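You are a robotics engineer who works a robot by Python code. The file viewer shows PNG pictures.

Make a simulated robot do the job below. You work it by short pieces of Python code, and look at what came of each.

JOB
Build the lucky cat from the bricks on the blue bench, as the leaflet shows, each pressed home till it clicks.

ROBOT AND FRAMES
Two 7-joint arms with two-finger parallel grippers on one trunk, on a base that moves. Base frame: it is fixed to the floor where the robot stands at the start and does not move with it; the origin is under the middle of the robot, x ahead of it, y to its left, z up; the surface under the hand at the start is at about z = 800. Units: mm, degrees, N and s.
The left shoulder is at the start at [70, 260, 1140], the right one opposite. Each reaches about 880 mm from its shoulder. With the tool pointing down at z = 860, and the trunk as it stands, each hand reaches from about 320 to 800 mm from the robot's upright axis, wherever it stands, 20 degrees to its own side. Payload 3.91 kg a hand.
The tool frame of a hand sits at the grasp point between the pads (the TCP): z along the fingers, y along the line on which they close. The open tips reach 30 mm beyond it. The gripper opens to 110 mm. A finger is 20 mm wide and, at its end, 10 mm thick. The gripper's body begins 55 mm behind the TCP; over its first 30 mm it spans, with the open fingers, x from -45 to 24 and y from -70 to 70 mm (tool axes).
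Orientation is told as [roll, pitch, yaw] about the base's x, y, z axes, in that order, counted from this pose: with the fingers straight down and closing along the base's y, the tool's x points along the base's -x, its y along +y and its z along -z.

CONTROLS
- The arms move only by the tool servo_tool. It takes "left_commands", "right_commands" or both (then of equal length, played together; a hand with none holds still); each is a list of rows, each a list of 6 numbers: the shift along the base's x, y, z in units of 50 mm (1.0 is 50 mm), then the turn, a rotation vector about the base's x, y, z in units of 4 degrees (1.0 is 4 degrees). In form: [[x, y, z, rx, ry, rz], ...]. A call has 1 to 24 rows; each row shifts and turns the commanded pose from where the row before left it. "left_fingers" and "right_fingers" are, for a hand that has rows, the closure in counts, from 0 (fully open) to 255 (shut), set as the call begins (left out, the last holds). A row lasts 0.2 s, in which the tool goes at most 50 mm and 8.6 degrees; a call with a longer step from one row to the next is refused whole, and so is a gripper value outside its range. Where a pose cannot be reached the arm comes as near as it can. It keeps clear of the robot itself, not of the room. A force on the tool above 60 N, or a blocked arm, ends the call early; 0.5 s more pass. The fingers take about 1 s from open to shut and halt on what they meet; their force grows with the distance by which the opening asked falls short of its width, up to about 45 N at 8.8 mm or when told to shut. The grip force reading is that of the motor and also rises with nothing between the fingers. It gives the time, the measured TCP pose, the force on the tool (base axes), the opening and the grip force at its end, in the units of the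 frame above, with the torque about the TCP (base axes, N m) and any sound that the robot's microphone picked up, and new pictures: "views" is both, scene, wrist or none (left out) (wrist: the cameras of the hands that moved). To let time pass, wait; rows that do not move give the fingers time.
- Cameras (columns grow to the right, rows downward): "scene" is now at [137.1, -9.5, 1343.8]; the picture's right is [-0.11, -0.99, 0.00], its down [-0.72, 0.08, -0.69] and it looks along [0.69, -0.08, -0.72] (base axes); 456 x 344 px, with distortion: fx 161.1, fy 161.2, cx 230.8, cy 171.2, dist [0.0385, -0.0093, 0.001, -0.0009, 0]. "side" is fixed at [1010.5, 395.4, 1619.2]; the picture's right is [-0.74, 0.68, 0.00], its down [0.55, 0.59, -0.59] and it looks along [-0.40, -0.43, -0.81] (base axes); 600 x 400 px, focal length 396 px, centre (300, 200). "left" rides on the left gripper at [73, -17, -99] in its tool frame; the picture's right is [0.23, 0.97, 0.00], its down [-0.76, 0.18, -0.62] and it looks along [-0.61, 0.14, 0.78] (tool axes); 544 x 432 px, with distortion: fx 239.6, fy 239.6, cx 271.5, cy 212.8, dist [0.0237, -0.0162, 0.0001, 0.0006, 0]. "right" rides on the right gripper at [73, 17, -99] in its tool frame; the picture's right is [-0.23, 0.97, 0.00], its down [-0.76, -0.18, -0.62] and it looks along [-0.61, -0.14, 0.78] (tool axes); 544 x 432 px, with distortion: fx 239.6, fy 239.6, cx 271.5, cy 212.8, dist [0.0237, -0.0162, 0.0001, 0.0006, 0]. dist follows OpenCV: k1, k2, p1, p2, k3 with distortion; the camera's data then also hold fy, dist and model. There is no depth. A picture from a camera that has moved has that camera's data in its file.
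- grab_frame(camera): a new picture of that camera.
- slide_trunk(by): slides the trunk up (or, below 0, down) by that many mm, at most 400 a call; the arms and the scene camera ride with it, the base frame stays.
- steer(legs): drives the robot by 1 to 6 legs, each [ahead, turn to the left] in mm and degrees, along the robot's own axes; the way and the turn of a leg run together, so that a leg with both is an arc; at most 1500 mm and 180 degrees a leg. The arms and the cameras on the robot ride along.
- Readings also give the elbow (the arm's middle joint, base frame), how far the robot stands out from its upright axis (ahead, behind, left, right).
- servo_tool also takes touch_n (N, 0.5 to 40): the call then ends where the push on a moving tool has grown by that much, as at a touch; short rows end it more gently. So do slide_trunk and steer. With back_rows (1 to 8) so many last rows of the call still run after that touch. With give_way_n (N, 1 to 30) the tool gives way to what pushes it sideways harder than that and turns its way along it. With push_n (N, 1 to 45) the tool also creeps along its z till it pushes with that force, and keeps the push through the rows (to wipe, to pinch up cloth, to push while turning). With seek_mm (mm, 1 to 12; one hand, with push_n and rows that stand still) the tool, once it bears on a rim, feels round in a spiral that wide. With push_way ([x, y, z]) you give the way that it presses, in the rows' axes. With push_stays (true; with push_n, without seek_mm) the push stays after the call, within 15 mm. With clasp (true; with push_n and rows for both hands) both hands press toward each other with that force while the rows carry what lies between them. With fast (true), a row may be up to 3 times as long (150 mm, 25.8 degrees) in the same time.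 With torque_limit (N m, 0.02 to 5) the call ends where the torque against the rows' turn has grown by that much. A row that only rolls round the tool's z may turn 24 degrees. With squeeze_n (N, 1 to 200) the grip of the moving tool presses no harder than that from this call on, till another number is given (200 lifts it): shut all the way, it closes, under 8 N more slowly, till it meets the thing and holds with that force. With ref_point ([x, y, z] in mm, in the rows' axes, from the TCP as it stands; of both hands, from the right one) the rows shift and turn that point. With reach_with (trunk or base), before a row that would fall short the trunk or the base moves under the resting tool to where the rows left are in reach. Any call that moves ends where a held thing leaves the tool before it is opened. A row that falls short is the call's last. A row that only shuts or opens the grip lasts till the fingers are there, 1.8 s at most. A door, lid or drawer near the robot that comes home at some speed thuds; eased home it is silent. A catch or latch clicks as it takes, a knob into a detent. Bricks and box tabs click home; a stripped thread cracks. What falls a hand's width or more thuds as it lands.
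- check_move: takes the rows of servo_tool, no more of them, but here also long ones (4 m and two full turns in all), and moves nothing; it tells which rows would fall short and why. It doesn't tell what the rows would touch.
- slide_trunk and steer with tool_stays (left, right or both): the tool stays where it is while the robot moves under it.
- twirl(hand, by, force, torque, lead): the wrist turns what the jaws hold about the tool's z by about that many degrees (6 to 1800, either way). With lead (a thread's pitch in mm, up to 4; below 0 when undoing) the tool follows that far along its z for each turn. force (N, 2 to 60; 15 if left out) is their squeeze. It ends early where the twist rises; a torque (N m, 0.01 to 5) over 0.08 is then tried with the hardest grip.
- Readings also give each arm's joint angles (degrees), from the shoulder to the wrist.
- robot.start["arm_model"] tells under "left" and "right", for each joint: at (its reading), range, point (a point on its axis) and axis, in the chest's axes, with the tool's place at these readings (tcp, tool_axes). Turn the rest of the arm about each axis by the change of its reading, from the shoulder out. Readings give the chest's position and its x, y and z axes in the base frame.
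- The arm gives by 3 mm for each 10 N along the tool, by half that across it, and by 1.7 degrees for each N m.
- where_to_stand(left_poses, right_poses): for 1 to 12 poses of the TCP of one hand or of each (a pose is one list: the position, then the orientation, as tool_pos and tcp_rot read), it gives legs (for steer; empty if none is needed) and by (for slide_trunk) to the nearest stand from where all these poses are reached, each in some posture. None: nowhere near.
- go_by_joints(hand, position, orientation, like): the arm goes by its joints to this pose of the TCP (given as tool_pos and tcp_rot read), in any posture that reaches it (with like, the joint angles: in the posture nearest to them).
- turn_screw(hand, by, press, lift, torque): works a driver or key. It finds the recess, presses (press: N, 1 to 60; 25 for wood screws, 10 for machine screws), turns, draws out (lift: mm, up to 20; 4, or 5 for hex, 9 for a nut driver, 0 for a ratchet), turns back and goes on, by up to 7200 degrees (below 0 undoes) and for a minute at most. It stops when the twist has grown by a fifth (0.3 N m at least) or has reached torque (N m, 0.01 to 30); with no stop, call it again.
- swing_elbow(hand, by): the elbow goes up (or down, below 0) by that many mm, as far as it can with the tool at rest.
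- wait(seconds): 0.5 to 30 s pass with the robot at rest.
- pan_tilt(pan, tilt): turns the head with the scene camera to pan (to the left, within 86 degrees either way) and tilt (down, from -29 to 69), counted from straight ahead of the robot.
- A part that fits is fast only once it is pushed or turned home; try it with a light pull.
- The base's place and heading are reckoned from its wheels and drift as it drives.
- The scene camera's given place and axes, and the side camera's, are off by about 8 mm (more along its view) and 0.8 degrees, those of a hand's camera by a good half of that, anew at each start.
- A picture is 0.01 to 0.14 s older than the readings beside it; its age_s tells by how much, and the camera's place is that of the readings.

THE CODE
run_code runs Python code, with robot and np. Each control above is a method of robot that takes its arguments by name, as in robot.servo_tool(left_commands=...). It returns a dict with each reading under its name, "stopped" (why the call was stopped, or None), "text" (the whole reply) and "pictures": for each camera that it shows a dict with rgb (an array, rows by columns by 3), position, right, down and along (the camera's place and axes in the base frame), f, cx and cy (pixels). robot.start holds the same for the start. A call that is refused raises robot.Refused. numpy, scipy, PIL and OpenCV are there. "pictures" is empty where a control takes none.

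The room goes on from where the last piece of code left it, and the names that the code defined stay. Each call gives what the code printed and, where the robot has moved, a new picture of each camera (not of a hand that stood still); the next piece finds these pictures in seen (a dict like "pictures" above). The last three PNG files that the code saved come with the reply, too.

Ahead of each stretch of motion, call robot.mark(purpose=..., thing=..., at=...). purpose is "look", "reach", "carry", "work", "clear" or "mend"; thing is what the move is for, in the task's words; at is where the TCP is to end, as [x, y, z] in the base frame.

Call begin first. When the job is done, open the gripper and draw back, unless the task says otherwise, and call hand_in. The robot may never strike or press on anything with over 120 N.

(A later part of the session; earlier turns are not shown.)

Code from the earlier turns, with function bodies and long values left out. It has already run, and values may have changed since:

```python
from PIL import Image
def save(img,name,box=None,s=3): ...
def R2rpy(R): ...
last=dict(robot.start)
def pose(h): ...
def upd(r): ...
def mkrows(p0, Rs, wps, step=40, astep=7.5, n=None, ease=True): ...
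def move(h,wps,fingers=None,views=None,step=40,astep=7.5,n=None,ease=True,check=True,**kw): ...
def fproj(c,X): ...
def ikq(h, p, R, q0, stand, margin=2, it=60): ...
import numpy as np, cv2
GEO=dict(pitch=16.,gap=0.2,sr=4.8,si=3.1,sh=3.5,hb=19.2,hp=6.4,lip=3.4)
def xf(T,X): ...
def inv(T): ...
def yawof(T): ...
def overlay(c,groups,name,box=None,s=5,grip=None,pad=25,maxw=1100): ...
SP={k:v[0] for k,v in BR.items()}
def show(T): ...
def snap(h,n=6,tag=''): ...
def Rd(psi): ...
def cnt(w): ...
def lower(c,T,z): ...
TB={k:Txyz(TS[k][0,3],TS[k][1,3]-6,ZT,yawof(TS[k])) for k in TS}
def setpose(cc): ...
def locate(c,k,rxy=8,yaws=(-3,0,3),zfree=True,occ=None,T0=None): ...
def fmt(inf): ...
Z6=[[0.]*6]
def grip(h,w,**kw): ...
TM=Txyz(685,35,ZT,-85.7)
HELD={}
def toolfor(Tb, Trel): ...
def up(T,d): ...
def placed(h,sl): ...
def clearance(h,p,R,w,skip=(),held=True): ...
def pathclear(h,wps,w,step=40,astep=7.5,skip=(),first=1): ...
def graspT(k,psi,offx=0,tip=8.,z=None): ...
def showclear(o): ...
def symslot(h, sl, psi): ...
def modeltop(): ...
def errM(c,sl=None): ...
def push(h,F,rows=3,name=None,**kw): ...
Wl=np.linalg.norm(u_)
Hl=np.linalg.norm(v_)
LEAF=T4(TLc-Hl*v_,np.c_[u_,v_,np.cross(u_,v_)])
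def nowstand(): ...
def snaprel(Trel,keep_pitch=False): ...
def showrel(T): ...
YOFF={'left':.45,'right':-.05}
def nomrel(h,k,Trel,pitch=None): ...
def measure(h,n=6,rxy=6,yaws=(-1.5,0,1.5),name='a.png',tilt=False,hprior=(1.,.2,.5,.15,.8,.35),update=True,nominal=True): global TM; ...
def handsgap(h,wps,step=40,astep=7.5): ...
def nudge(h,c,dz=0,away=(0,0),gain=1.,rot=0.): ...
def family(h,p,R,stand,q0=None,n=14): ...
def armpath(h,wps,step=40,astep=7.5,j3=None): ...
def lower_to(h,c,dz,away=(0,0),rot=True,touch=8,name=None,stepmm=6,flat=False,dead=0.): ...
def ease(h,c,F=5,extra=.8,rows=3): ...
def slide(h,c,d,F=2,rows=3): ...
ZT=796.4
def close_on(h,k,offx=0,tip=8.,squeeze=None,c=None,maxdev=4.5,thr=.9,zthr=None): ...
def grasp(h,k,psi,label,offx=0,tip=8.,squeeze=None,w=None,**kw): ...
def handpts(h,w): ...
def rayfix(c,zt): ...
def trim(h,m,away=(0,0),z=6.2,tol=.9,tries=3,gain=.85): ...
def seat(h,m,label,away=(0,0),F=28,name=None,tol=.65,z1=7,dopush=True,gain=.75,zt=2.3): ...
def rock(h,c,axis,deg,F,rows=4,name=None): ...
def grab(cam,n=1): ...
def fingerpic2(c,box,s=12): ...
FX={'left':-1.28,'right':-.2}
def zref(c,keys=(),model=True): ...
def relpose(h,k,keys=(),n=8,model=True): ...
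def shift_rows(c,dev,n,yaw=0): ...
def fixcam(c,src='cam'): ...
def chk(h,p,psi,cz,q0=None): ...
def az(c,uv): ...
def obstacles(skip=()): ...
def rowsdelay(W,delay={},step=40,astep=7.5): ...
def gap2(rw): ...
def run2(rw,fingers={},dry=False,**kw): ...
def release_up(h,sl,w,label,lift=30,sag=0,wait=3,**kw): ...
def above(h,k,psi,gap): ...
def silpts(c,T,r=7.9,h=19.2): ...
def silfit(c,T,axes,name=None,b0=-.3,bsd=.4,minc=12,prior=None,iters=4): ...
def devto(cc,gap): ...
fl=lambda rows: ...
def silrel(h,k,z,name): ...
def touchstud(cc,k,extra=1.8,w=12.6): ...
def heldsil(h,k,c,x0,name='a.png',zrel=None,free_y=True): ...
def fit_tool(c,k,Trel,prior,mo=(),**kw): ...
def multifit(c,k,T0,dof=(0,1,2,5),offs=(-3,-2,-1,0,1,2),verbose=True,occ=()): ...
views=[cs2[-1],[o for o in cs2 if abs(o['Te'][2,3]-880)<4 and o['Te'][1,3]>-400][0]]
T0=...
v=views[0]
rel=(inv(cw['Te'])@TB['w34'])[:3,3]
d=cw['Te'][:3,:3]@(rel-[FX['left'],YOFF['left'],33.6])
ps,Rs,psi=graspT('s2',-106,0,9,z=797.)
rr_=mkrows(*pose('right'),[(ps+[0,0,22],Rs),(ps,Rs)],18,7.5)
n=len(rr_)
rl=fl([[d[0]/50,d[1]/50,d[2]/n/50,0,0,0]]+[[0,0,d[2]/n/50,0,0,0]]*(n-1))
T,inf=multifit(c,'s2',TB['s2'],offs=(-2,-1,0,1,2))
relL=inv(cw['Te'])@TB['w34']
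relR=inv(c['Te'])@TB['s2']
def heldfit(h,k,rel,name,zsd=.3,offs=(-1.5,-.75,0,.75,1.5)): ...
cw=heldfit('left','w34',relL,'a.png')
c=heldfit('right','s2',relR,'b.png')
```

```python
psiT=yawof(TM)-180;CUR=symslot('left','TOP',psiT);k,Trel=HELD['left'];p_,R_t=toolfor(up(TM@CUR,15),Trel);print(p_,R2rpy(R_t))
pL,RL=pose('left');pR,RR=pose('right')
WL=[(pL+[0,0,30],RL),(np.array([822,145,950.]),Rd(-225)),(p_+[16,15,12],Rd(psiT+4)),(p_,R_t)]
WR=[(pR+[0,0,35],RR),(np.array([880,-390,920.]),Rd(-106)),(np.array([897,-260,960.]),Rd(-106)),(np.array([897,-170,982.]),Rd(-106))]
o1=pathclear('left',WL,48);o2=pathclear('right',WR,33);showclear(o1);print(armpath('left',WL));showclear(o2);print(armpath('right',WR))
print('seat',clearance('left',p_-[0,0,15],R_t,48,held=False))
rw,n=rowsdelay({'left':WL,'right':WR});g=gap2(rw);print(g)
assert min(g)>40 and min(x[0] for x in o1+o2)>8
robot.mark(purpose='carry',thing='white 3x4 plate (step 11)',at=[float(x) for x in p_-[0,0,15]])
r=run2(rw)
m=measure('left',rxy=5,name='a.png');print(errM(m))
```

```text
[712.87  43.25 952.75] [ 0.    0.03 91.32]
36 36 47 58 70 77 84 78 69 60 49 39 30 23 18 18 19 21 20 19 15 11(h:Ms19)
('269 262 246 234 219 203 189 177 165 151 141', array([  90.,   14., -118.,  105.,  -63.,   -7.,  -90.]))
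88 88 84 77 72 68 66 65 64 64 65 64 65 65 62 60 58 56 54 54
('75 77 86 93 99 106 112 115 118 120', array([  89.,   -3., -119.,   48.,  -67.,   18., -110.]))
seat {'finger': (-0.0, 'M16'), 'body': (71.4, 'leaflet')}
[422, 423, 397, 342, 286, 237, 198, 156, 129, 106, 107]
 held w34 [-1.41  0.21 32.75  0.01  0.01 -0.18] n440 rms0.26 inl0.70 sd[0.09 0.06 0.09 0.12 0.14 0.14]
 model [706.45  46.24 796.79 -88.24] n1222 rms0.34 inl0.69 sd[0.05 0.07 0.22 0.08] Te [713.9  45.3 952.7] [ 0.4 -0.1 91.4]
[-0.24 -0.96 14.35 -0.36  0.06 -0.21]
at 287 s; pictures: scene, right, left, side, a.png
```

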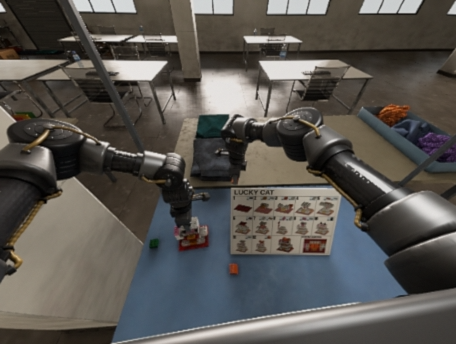

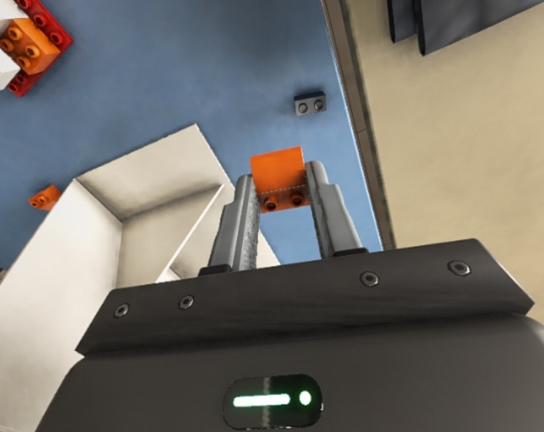

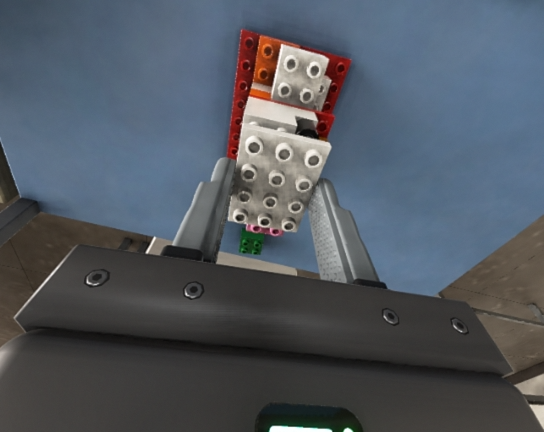

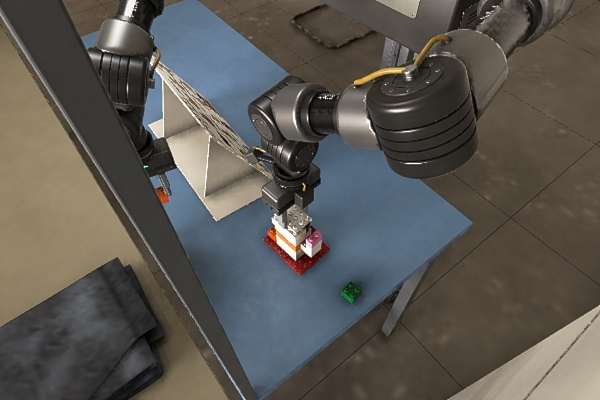

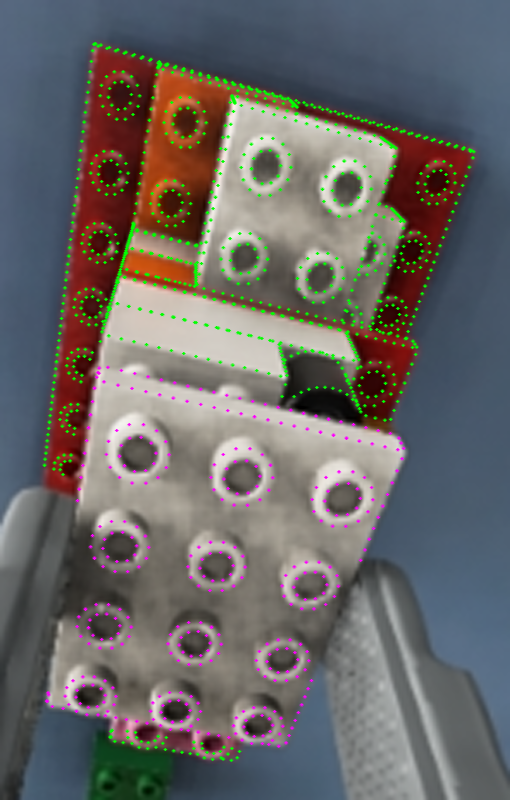

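```python
m=seat('left',m,'white 3x4 plate (step 11)',F=38,name='a.png',dopush=False)
print(last['left_ft_force'],last['left_moment'])
```

```text
lower: stopped None F [0.1, -0.6, -0.6] None
 held w34 [-1.42  0.22 32.75  0.01  0.   -0.22] n443 rms0.24 inl0.73 sd[0.09 0.06 0.09 0.12 0.13 0.14]
 model [704.87  46.12 796.04 -88.11] n1236 rms0.35 inl0.70 sd[0.05 0.06 0.21 0.07] Te [712.3  44.3 944.8] [-0.2 -0.1 91.4]
err [ 0.65 -0.7   7.23  0.22  0.06 -0.23]
lower: stopped None F [-1.5, 0.0, 4.1] None
 held w34 [-1.44  0.23 32.76  0.01  0.01 -0.19] n451 rms0.24 inl0.75 sd[0.09 0.06 0.09 0.12 0.13 0.14]
 model [705.65  45.56 796.38 -88.35] n1204 rms0.34 inl0.68 sd[0.05 0.06 0.21 0.07] Te [713.7  44.4 941.3] [-0.2  0.  91.5]
err [-0.07 -0.14  3.41  0.17 -0.02  0.04]
if seated in the lead-in [-0.08 -0.14  3.4 ]  if on the tops [ 0.49 -0.01  4.3 ]
HALT before push
[-1.5, 0.0, 4.1] [0.04, 0.05, 0.05]
at 289 s; pictures: scene, left, side
```

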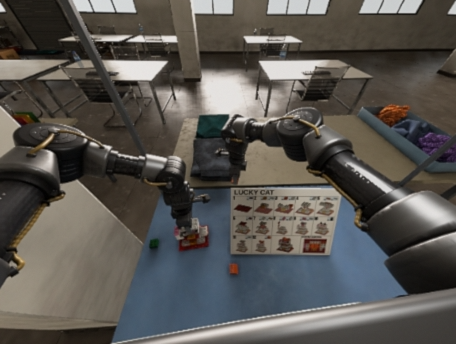

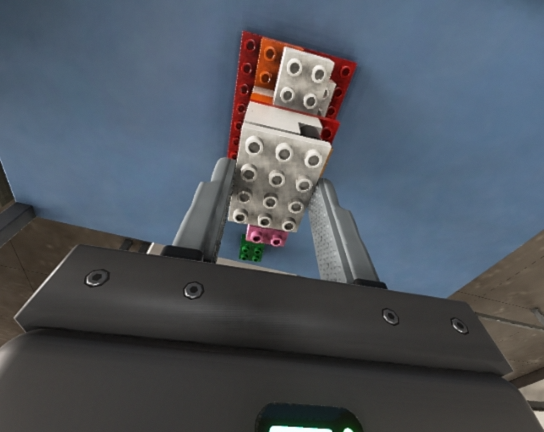

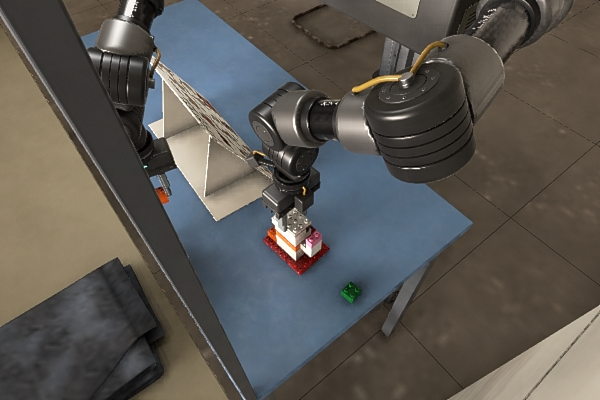

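```python
m=push('left',38,rows=4,name='a.png')
```

```text
push: heard click stopped None F [1.8, 2.1, 32.6] M [0.11, 0.16, 0.0] heard: click
 held w34 [-1.48  0.26 32.73 -0.01 -0.01 -0.15] n410 rms0.26 inl0.73 sd[0.1  0.06 0.09 0.12 0.13 0.14]
 model [705.15  45.55 796.46 -88.41] n1224 rms0.34 inl0.71 sd[0.05 0.06 0.17 0.06] Te [712.9  44.4 937.9] [-0.5 -0.  91.5]
err [-0.11 -0.22 -0.11  0.48  0.03  0.07]
at 290 s; pictures: scene, left, side, a.png
```

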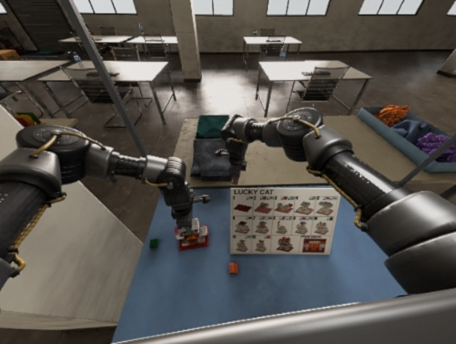

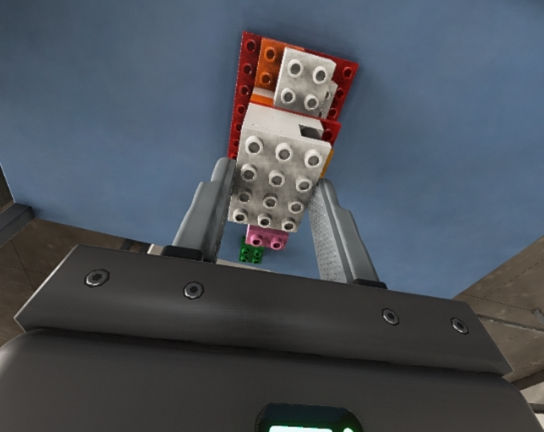

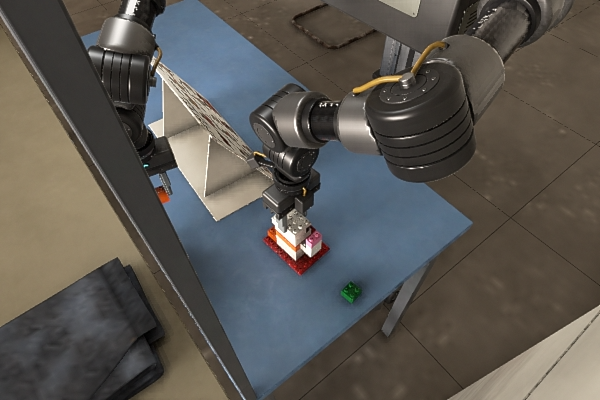

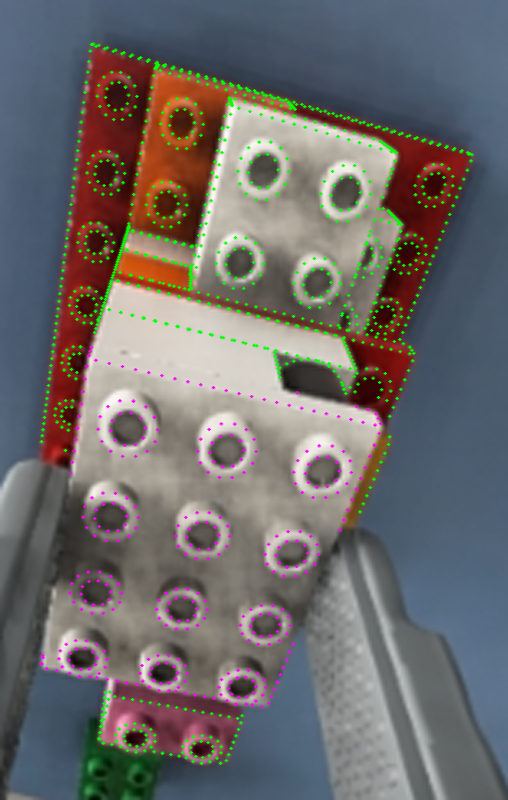

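```python
placed('left','TOP');p,_=pose('left')
robot.mark(purpose='clear',thing='white 3x4 plate (step 11)',at=[float(p[0]),float(p[1]),float(p[2]+25)])
r=upd(robot.servo_tool(left_commands=fl([[0,0,8./50,0,0,0]]+Z6*2+[[0,0,9/50,0,0,0],[0,0,17/50,0,0,0]]),left_fingers=int(round(cnt(57)))))
print(r['stopped'],r.get('heard'),last['left_gripper_width'],last['left_ft_force'])
m=measure('left',rxy=3,name='a.png')
ps,Rs,psi=graspT('s1',-274,FX['left'],10,z=ZT);print(ps,psi)
WL=[(np.array([650,-10,968.]),Rd(-270)),(np.array([572,-105,915.]),Rd(-273)),(ps+[0,0,50],Rs)]
showclear(pathclear('left',WL,57));print(armpath('left',WL+[(ps,Rs)]));print(clearance('left',ps,Rs,57,skip=['s1']))
rw,n=rowsdelay({'left':WL+[(ps,Rs)]});print(gap2(rw));run2(rw,dry=True)
```

```text
None None 56.6 [0.5, -0.2, 0.2]
 model [703.29  46.03 796.25 -88.15] n1809 rms0.33 inl0.69 sd[0.05 0.04 0.14 0.06] Te [712.1  45.4 958.8] [-0.1 -0.1 91.6]
[ 558.99 -121.84  836.4 ] -273.9211518383976
11(f:Ms20) 12 14 16 20 29 39 53 58 48 42 40 40 41 40 36
('138 134 139 143 145 144 138 123 116', array([  70.,  -15., -124.,   94.,  -62.,  -21.,  -75.]))
{'finger': (13.7, 'leaflet'), 'body': (28.2, 'leaflet')}
[112, 129, 147, 144, 144, 146, 148, 171, 175]
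9 every row is in reach
at 291 s; pictures: scene, left, side, a.png
```

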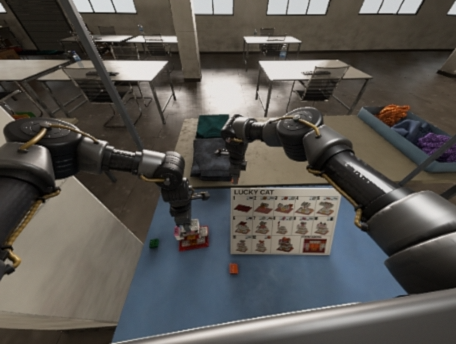

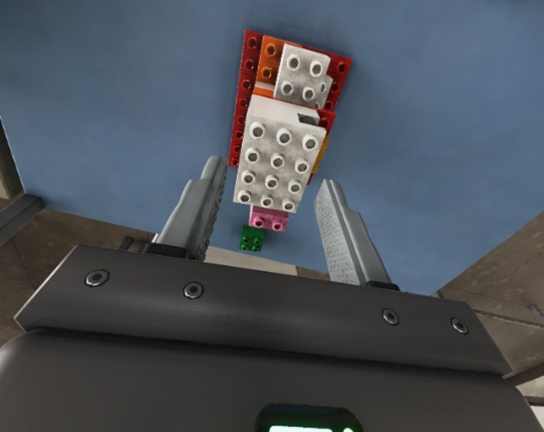

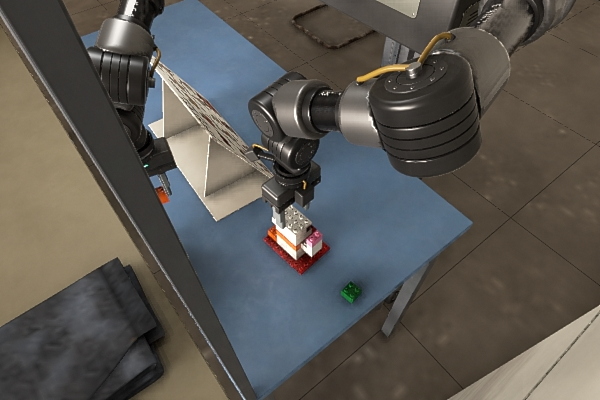

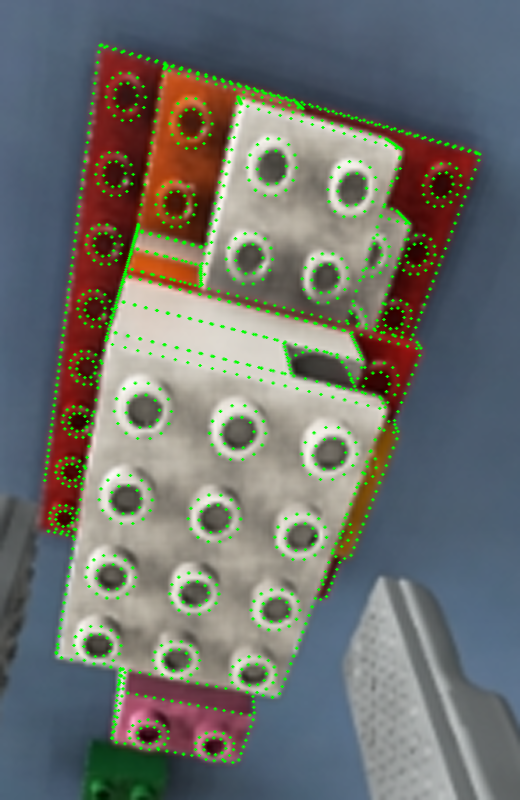

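```python
robot.mark(purpose='reach',thing='orange slope, first ear (step 12)',at=[float(x) for x in ps])
WL=[(np.array([690,25,972.]),Rd(-269)),(np.array([635,-28,965.]),Rd(-271)),(np.array([570,-105,915.]),Rd(-273)),(ps+[0,0,50],Rs)]
showclear(pathclear('left',WL,50))
r=move('left',WL,fingers=cnt(47))
c=fixcam(snap('left',n=8));setpose(c);print(c['Te'][:3,3])
T,inf=locate(c,'s1');T,inf=multifit(c,'s1',T,offs=(-2,-1,0,1,2));TB['s1']=T;print(show(T));overlay(c,[[(SP['s1'],T)]],'a.png',grip=c['grip'],s=8,pad=14)
save(c,'b.png',s=2)
```

```text
14 18 20 21 23 31 42 57 60 52 46 45 44 45 42 35
[ 559.65 -121.38  885.69]
-2 [-6.07 -0.   85.74  0.19  0.11 -0.  ] n145 rms0.24 inl0.48 sd[0.49 0.14 1.05 0.55]
-1 [-4.01  0.04 88.05  0.19  0.11  0.15] n179 rms0.23 inl0.77 sd[0.39 0.13 0.83 0.47]
0 [-3.98  0.06 88.    0.19  0.11  0.12] n182 rms0.24 inl0.76 sd[0.39 0.13 0.83 0.47]
1 [-4.01  0.05 88.08  0.19  0.11  0.13] n179 rms0.23 inl0.79 sd[0.39 0.13 0.83 0.47]
2 [-2.48  0.01 88.39  0.19  0.11  0.13] n135 rms0.24 inl0.58 sd[0.44 0.14 1.08 0.54]
[ 559.6  -117.19  797.62  -94.15]
at 293 s; pictures: scene, left, side, a.png, b.png
```

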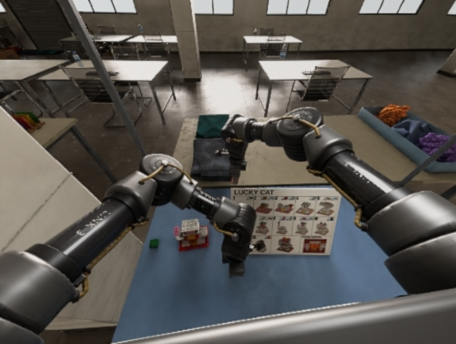

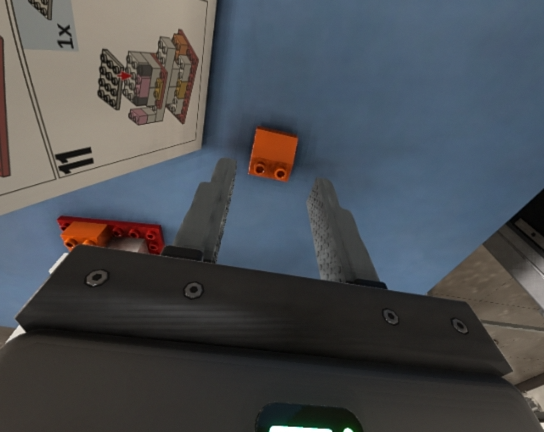

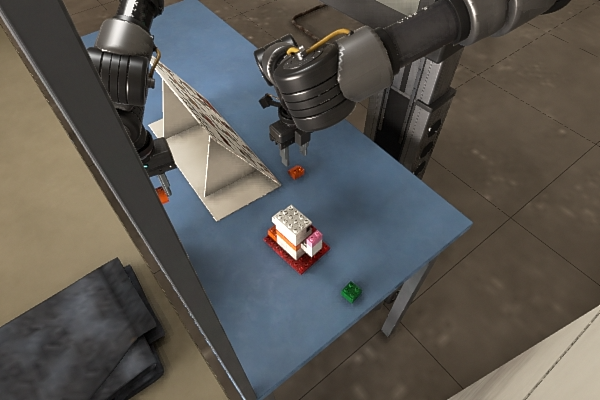

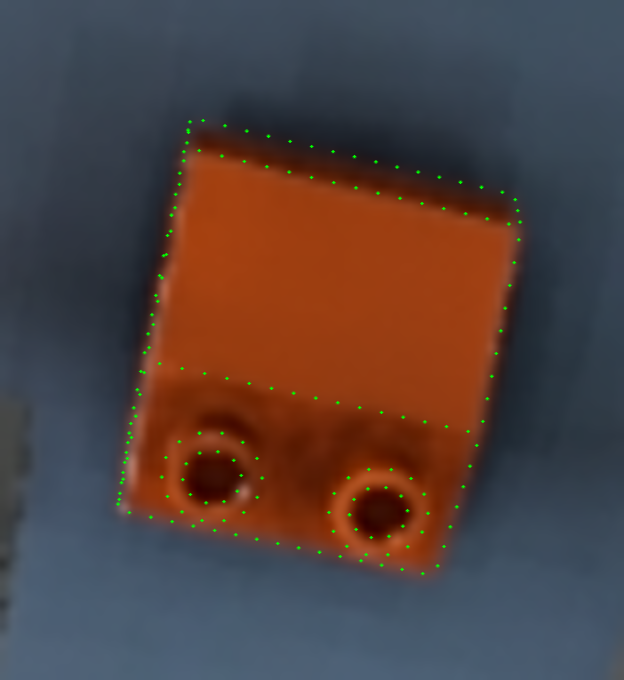

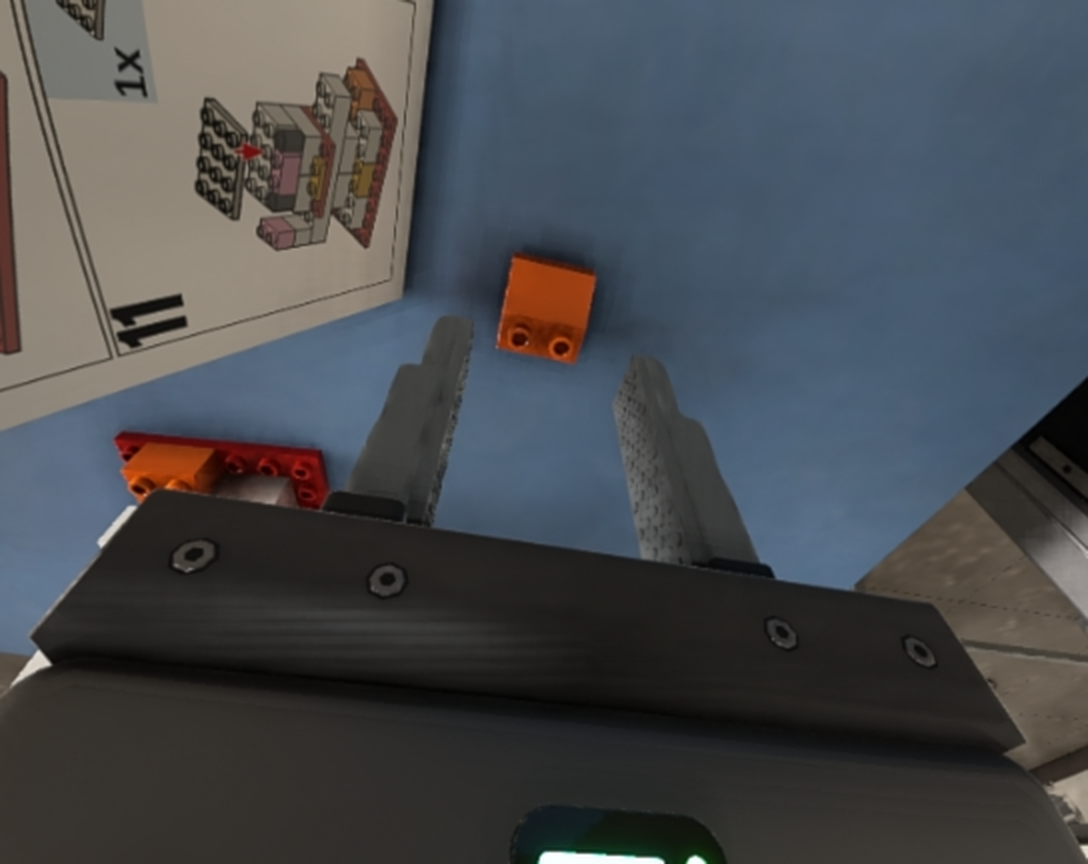

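```python
cands=[]
def walk(nm,v,d=0):
    if isinstance(v,dict):
        if 'rgb' in v and 'position' in v: cands.append((nm,v))
        elif d<2:
            for k_,x in list(v.items())[:60]: walk(nm+'.'+str(k_),x,d+1)
    elif isinstance(v,(list,tuple)) and d<2 and len(v)<400:
        for i,x in enumerate(v):
            if isinstance(x,dict): walk(nm+'[%d]'%i,x,d+1)
for nm,v_ in list(globals().items()):
    if not nm.startswith('_') and nm not in('cands',): walk(nm,v_)
def panel(cc,u0,u1,v0,v1):
    X=xf(LEAF,[[u0*Wl,v0*Hl,0],[u1*Wl,v0*Hl,0],[u1*Wl,v1*Hl,0],[u0*Wl,v1*Hl,0]])
    if ((X-cc['position'])@np.array(cc['along'])).min()<20: return 0
    if (np.array(cc['position'])-X[0])@LEAF[:3,2]*np.sign(-LEAF[0,2])<0: return 0
    uv=fproj(cc,X);H,W=cc['rgb'].shape[:2]
    if uv.min()<0 or uv[:,0].max()>W or uv[:,1].max()>(H*.6 if W==544 else H): return 0
    return cv2.contourArea(uv.astype(np.float32))
def rectp(cc,u0,u1,v0,v1,name,s=9):
    U,V=np.meshgrid(np.arange(u0*Wl,u1*Wl,1/s),np.arange(v1*Hl,v0*Hl,-1/s));uv=fproj(cc,xf(LEAF,np.c_[U.ravel(),V.ravel(),0*U.ravel()])).reshape(*U.shape,2).astype(np.float32)
    im=cv2.remap(cc.get('rgbf',cc['rgb']).astype(np.float32),uv[...,0],uv[...,1],cv2.INTER_CUBIC);im=np.clip(im*235/np.percentile(im,90),0,255);Image.fromarray(im.astype(np.uint8)).save(name)
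for nm,(u0,u1) in(('a.png',(.2,.41)),('b.png',(.4,.7))):
    sc_=sorted([(panel(cc,u0,u1,.02,.31),n_) for n_,cc in cands],reverse=True)[:4];print(sc_)
    rectp(dict(cands)[sc_[0][1]],u0-.01,u1+.01,0,.33,nm)
```

```text
[(9484.041309345339, 'lf3'), (1599.7248584204353, 'last.pictures.right'), (1599.7248584204353, 'R_'), (390.86720111873, 'sc2')]
[(2212.0013069499983, 'last.pictures.right'), (2212.0013069499983, 'R_'), (567.600239554653, 'sc2'), (562.7780169870239, 'sc1')]
at 293 s; pictures: a.png, b.png
```

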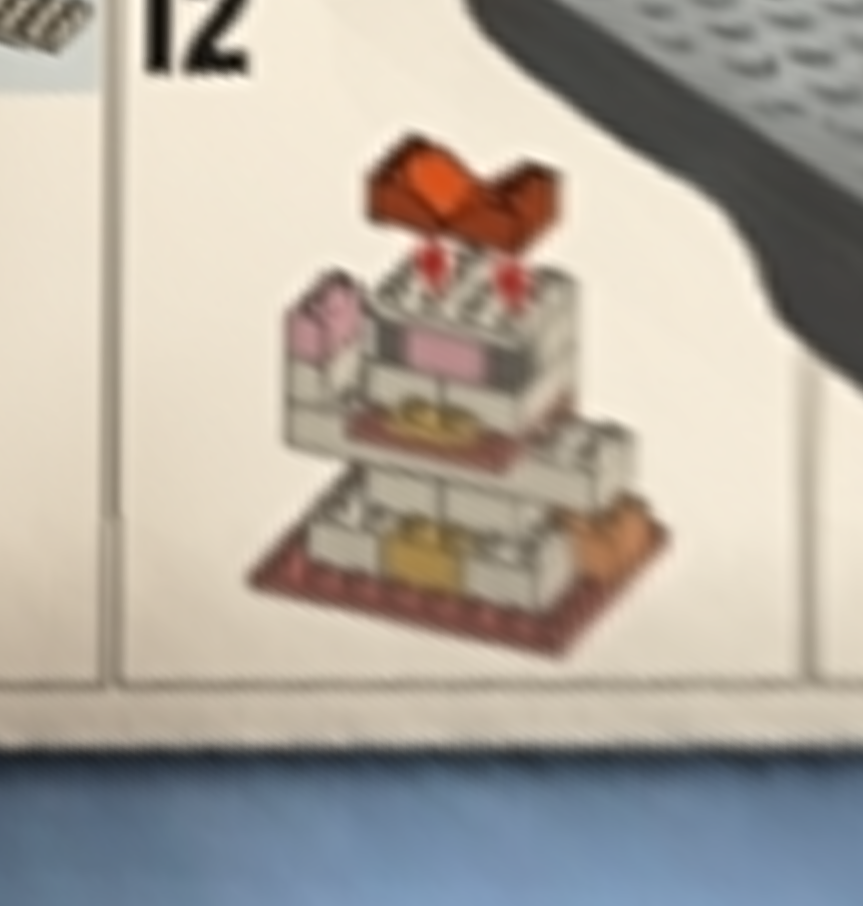

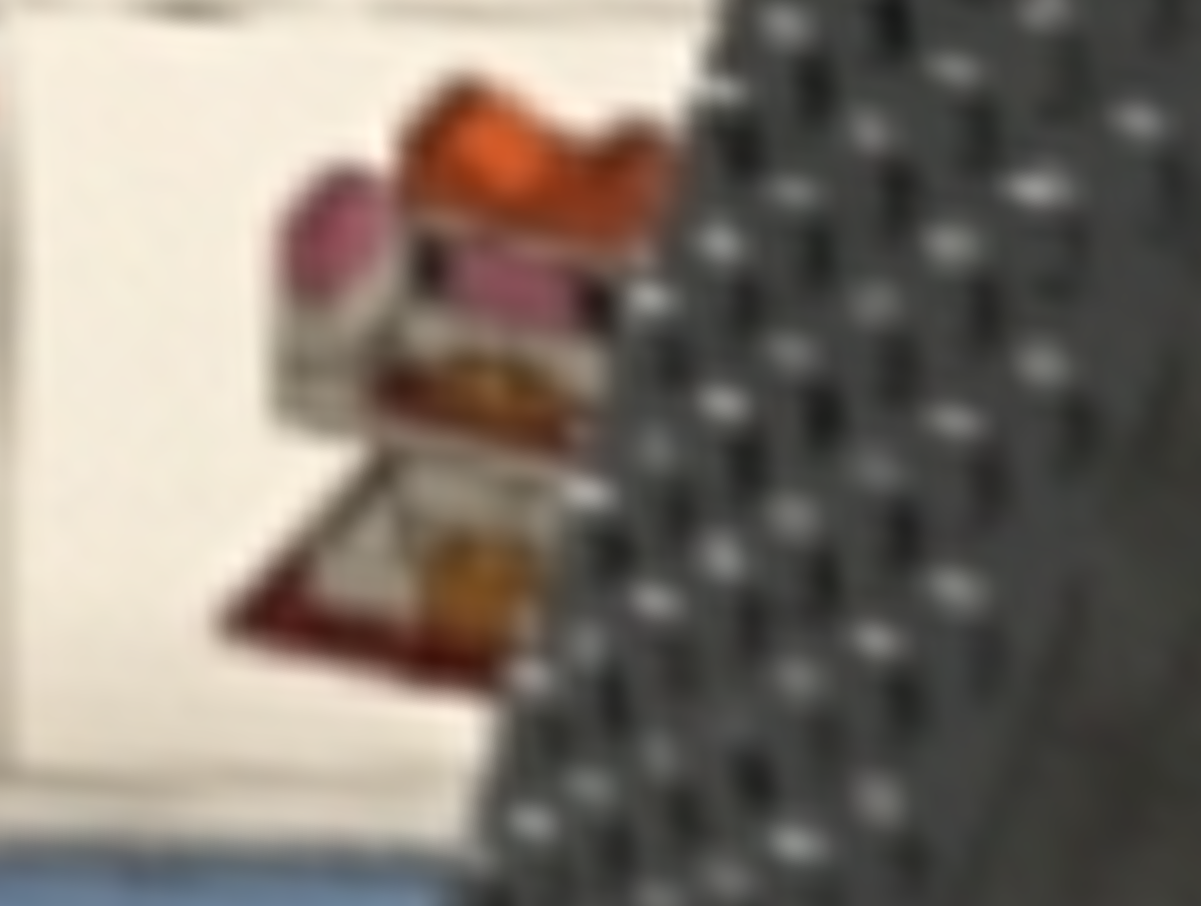

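```python
TB['s1']=lower(c,TB['s1'],796.8);setpose(c)
ps,Rs,psi=graspT('s1',-274,FX['left'],10.3,z=796.8);ps=ps-Rs[:,1]*YOFF['left']
robot.mark(purpose='reach',thing='orange slope, first ear (step 12)',at=[float(x) for x in ps])
r=move('left',[(ps+[0,0,22],Rs),(ps,Rs)],step=18)
c=fixcam(snap('left',n=8));setpose(c);T,inf=multifit(c,'s1',TB['s1'],offs=(-2,-1,0,1,2));TB['s1']=T;rel=inv(c['Te'])@T;print(show(T),showrel(rel),last['left_ft_force'])
if inf['inl']>.5 and abs(rel[0,3]-FX['left'])<2.5 and 38.3<rel[2,3]<43 and abs(rel[1,3])<4:
    r=grip('left',0);print(last['left_gripper_width'],last['left_gripper_force'])
    c=heldfit('left','s1',rel,'a.png',zsd=.5)
```

```text
-2 [-1.16  1.44 39.47 -0.35 -0.37  0.49] n108 rms0.32 inl0.42 sd[0.55 0.12 0.72 0.49]
-1 [ 0.33  1.44 40.3  -0.35 -0.37  0.23] n191 rms0.30 inl0.75 sd[0.3  0.11 0.52 0.39]
0 [ 0.33  1.44 40.33 -0.35 -0.37  0.23] n191 rms0.30 inl0.74 sd[0.3  0.11 0.52 0.39]
1 [ 0.34  1.44 40.31 -0.35 -0.37  0.21] n190 rms0.30 inl0.76 sd[0.3  0.11 0.52 0.39]
2 [ 1.74  1.43 40.94 -0.35 -0.37  0.27] n121 rms0.27 inl0.44 sd[0.44 0.12 0.63 0.48]
[ 559.2  -117.56  797.32  -94.32] [ 0.34  1.44 40.31 -0.35 -0.37  0.21] [-0.8, 0.1, -0.5]
30.4 45.3
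-1.5 [-0.01  0.35 40.61 -0.    0.01 -0.23] n149 rms0.30 inl0.60 sd[0.23 0.12 0.38 0.12 0.15 0.26]
-0.75 [ 0.01  0.35 40.57 -0.    0.01 -0.24] n147 rms0.29 inl0.61 sd[0.23 0.12 0.38 0.12 0.15 0.26]
0 [ 0.03  0.35 40.55 -0.    0.01 -0.23] n144 rms0.29 inl0.61 sd[0.23 0.12 0.38 0.12 0.15 0.26]
0.75 [ 0.04  0.34 40.54 -0.    0.01 -0.23] n141 rms0.29 inl0.61 sd[0.23 0.12 0.38 0.12 0.15 0.26]
1.5 [ 1.56  0.36 40.46  0.   -0.   -0.29] n67 rms0.38 inl0.15 sd[0.38 0.13 0.46 0.12 0.15 0.28]
at 296 s; pictures: scene, left, side, a.png
```

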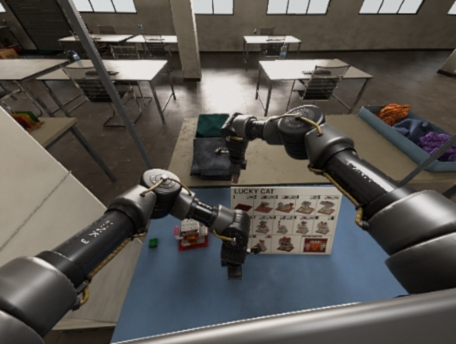

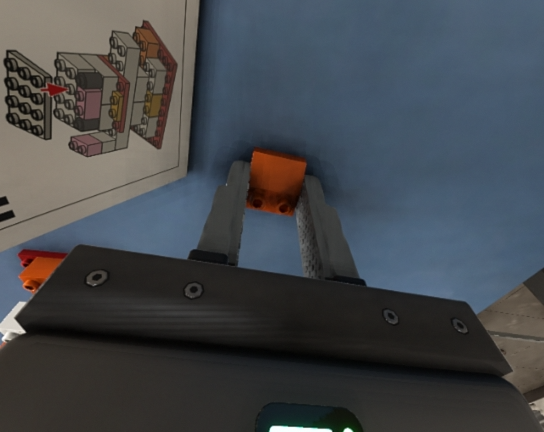

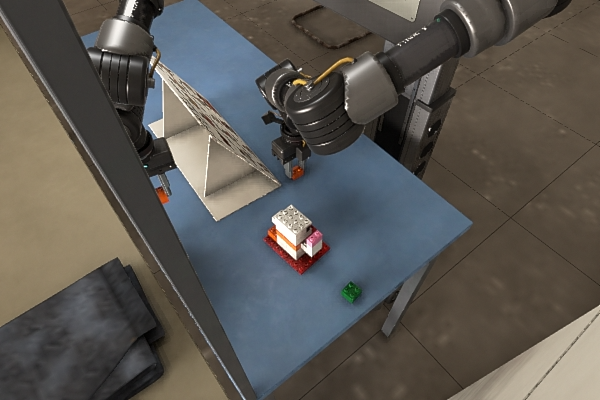

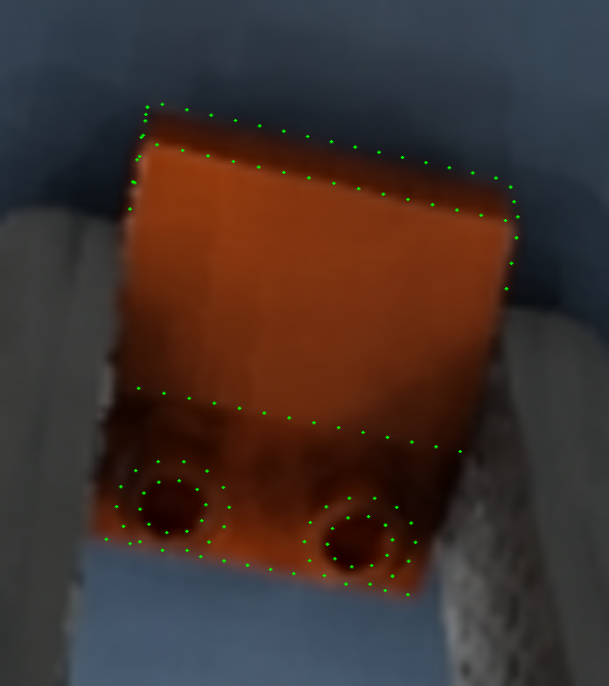

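```python
psiT=yawof(TM)-180;CUR=symslot('left','EAR1',psiT);k,Trel=HELD['left'];p_,R_t=toolfor(up(TM@CUR,15),Trel);print(p_,R2rpy(R_t))
pL,RL=pose('left')
WL=[(pL+[-2,0,35],RL),(np.array([575,-85,930.]),Rd(-273)),(np.array([640,-5,978.]),Rd(-270)),(p_+[-12,-12,9],Rd(psiT)),(p_,R_t)]
o1=pathclear('left',WL,33);showclear(o1);print(armpath('left',WL));print('seat',clearance('left',p_-[0,0,15],R_t,33,held=False))
rw,n=rowsdelay({'left':WL});g=gap2(rw);print(g)
assert min(g)>40 and min(x[0] for x in o1)>8
robot.mark(purpose='carry',thing='orange slope, first ear (step 12)',at=[float(x) for x in p_-[0,0,15]])
r=run2(rw)
m=measure('left',rxy=5,name='a.png');print(errM(m))
```

```text
[703.11  62.06 966.99] [-0.   -0.01 91.62]
28 34 42 49 54 61 62 66 71 61 48 41 31 23 20 19 15 11(h:Ms20)
('127 141 154 158 158 156 153 162 165', array([  88.,   19., -111.,  110.,  -70.,   -9.,  -89.]))
seat {'finger': (3.4, 'Ms20'), 'body': (88.2, 'Ms20')}
[172, 156, 152, 150, 151, 155, 137, 127, 127]
 held s1 [-0.5   0.25 40.56  0.    0.   -0.28] n150 rms0.27 inl0.64 sd[0.12 0.11 0.1  0.12 0.15 0.26]
 model [703.46  45.37 796.69 -88.06] n1240 rms0.34 inl0.66 sd[0.05 0.05 0.24 0.07] Te [703.7  62.  967.5] [ 0.3 -0.1 91.5]
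[-1.22  0.3  15.05 -0.31  0.07 -0.17]
at 298 s; pictures: scene, left, side, a.png
```

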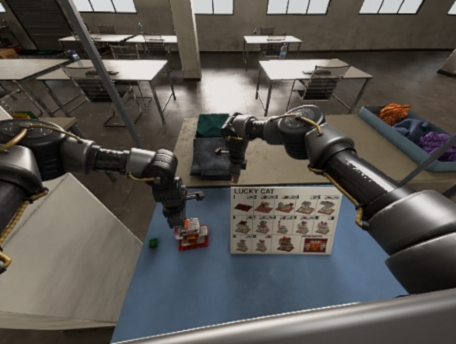

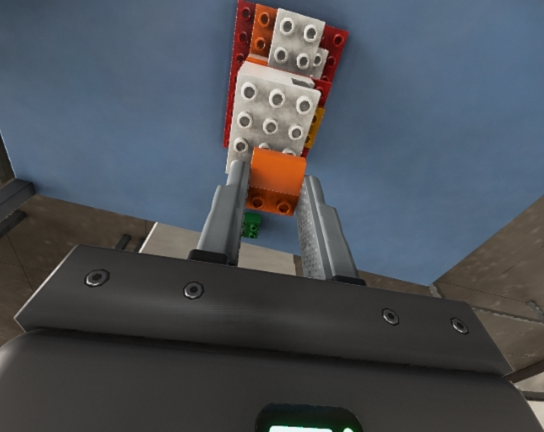

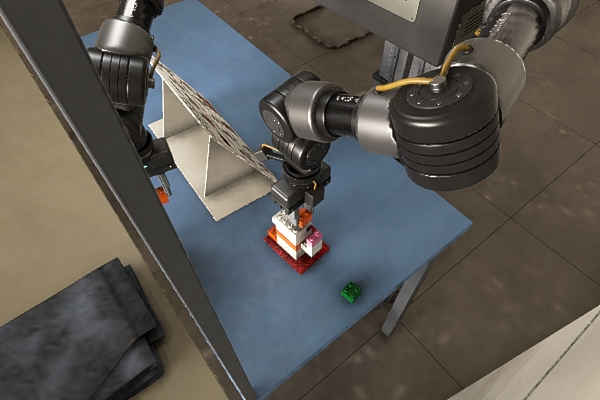

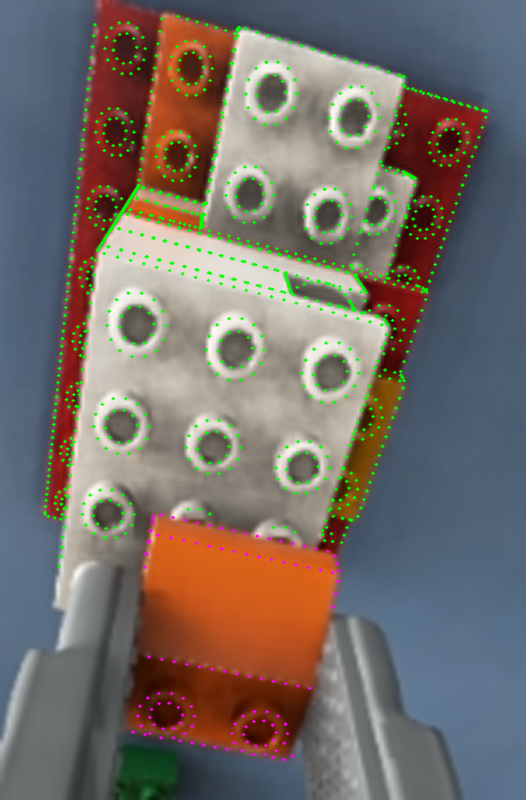

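```python
m=seat('left',m,'orange slope, first ear (step 12)',F=23,name='a.png')
```

```text
lower: stopped None F [0.0, 0.3, 0.0] None
 held s1 [-0.57  0.24 40.58  0.   -0.01 -0.29] n145 rms0.27 inl0.56 sd[0.12 0.11 0.1  0.12 0.15 0.26]
 model [702.7   46.32 796.57 -88.09] n1222 rms0.33 inl0.69 sd[0.04 0.05 0.22 0.07] Te [702.1  61.9 960. ] [-0.2 -0.  91.5]
err [-0.19 -0.17  7.64  0.2   0.05 -0.1 ]
lower: stopped None F [-0.8, 2.0, 3.9] None
 held s1 [-0.52  0.26 40.59  0.   -0.   -0.29] n158 rms0.33 inl0.58 sd[0.12 0.12 0.1  0.12 0.15 0.26]
 model [703.37  45.79 796.38 -87.98] n1220 rms0.34 inl0.67 sd[0.04 0.05 0.2  0.07] Te [702.9  61.2 955.8] [-0.3 -0.  91.6]
err [ 0.01  0.    3.66  0.29  0.01 -0.14]
if seated in the lead-in [-0.16 -0.04  3.4 ]  if on the tops [0.42 0.1  4.3 ]
push: heard click stopped None F [0.3, 3.1, 18.0] M [-0.02, -0.14, 0.03] heard: click
 held s1 [-0.12  0.23 40.6   0.    0.01 -0.28] n139 rms0.37 inl0.65 sd[0.11 0.12 0.1  0.12 0.15 0.26]
 model [704.36  45.88 796.43 -87.98] n1225 rms0.34 inl0.68 sd[0.04 0.05 0.2  0.07] Te [703.5  61.4 952.8] [-0.8  0.2 91.6]
err [ 0.42 -0.01  0.55  0.76 -0.18 -0.15]
at 301 s; pictures: scene, left, side, a.png
```

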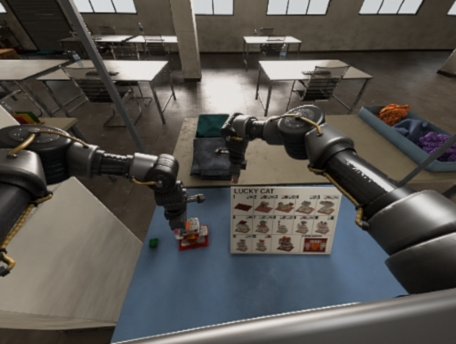

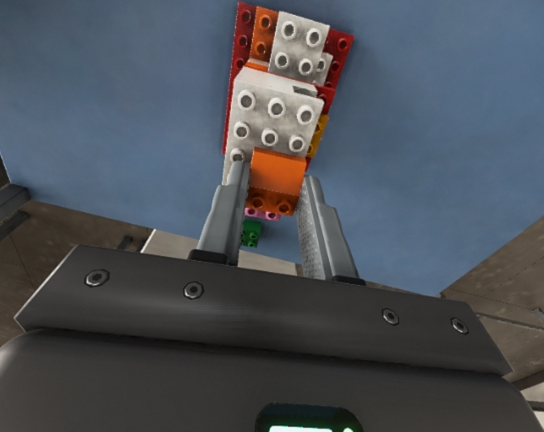

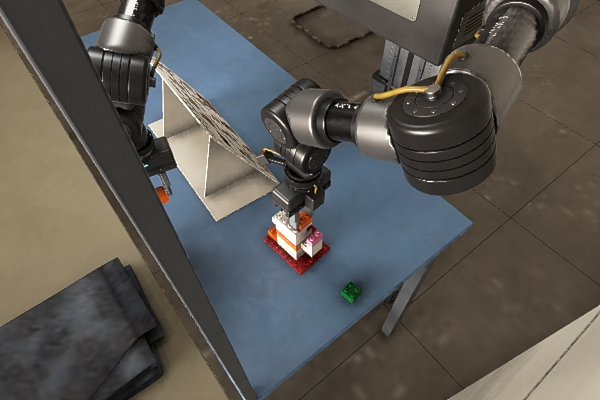

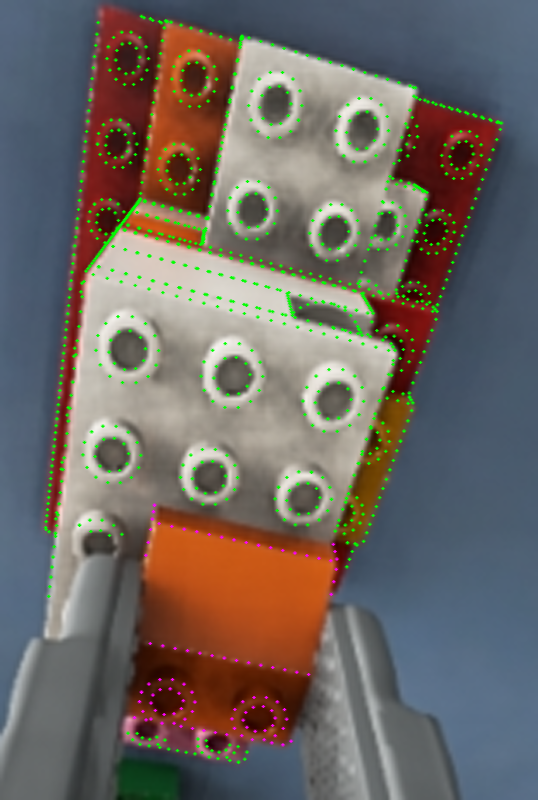

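```python
placed('left','EAR1');p,_=pose('left')
robot.mark(purpose='clear',thing='orange slope, first ear (step 12)',at=[float(p[0]),float(p[1]),float(p[2]+30)])
r=upd(robot.servo_tool(left_commands=fl([[0,0,4.5/50,0,0,0]]+Z6*2+[[0,0,11/50,0,0,0],[0,0,21/50,0,0,0]]),left_fingers=int(round(cnt(44)))))
print(r['stopped'],r.get('heard'),last['left_gripper_width'],last['left_ft_force'])
m=measure('left',rxy=3,name='a.png')
psiT=yawof(TM);CUR=symslot('right','EAR2',psiT);k,Trel=HELD['right'];p_,R_t=toolfor(up(TM@CUR,18),Trel);p_=p_+[0,-2,0];print(p_,R2rpy(R_t))
WL=[(np.array([672,150,1005.]),Rd(-262)),(np.array([610,240,1020.]),Rd(-250))]
WR=[(np.array([890,-85,990.]),Rd(-103)),(np.array([810,-20,992.]),Rd(-96)),(p_+[20,-14,12],Rd(psiT-1)),(p_,R_t)]
o1=pathclear('left',WL,110);o2=pathclear('right',WR,33);showclear(o1);print(armpath('left',WL));showclear(o2);print(armpath('right',WR))
q=np.array(last['left_joint angles'],float)
for w_ in WL: q,e,pts=ikq('left',w_[0],w_[1],q,nowstand())
print('elbow',pts[3].round())
rw,n=rowsdelay({'left':WL,'right':WR},{'right':1});g=gap2(rw);print(g);run2(rw,dry=True)
```

```text
None None 44.3 [-0.7, 0.7, -0.1]
 model [704.61  45.96 796.15 -88.22] n1659 rms0.33 inl0.70 sd[0.05 0.04 0.17 0.05] Te [703.6  61.7 981.1] [-0.2  0.2 91.6]
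[705.09  27.52 969.23] [ -0.01  -0.   -88.18]
41 40 40 47 59 73 85 97 110 124 138 153 160 167
('189 223 257 290 322 356 371', array([  98.,   51., -118.,  138.,  -72.,  -12.,  -76.]))
51 49 46 43 38 40 40 46 54 63 66 52 37 29 22 13 7(h:M21) 2(h:M21)
('118 115 114 106 106 108 115 129 135', array([  86.,  -18., -109.,   73.,  -72.,    2.,  -90.]))
elbow [ 587.  459. 1363.]
[142, 155, 155, 155, 153, 153, 125, 84, 49, 35]
10 every row is in reach
at 302 s; pictures: scene, left, side, a.png
```

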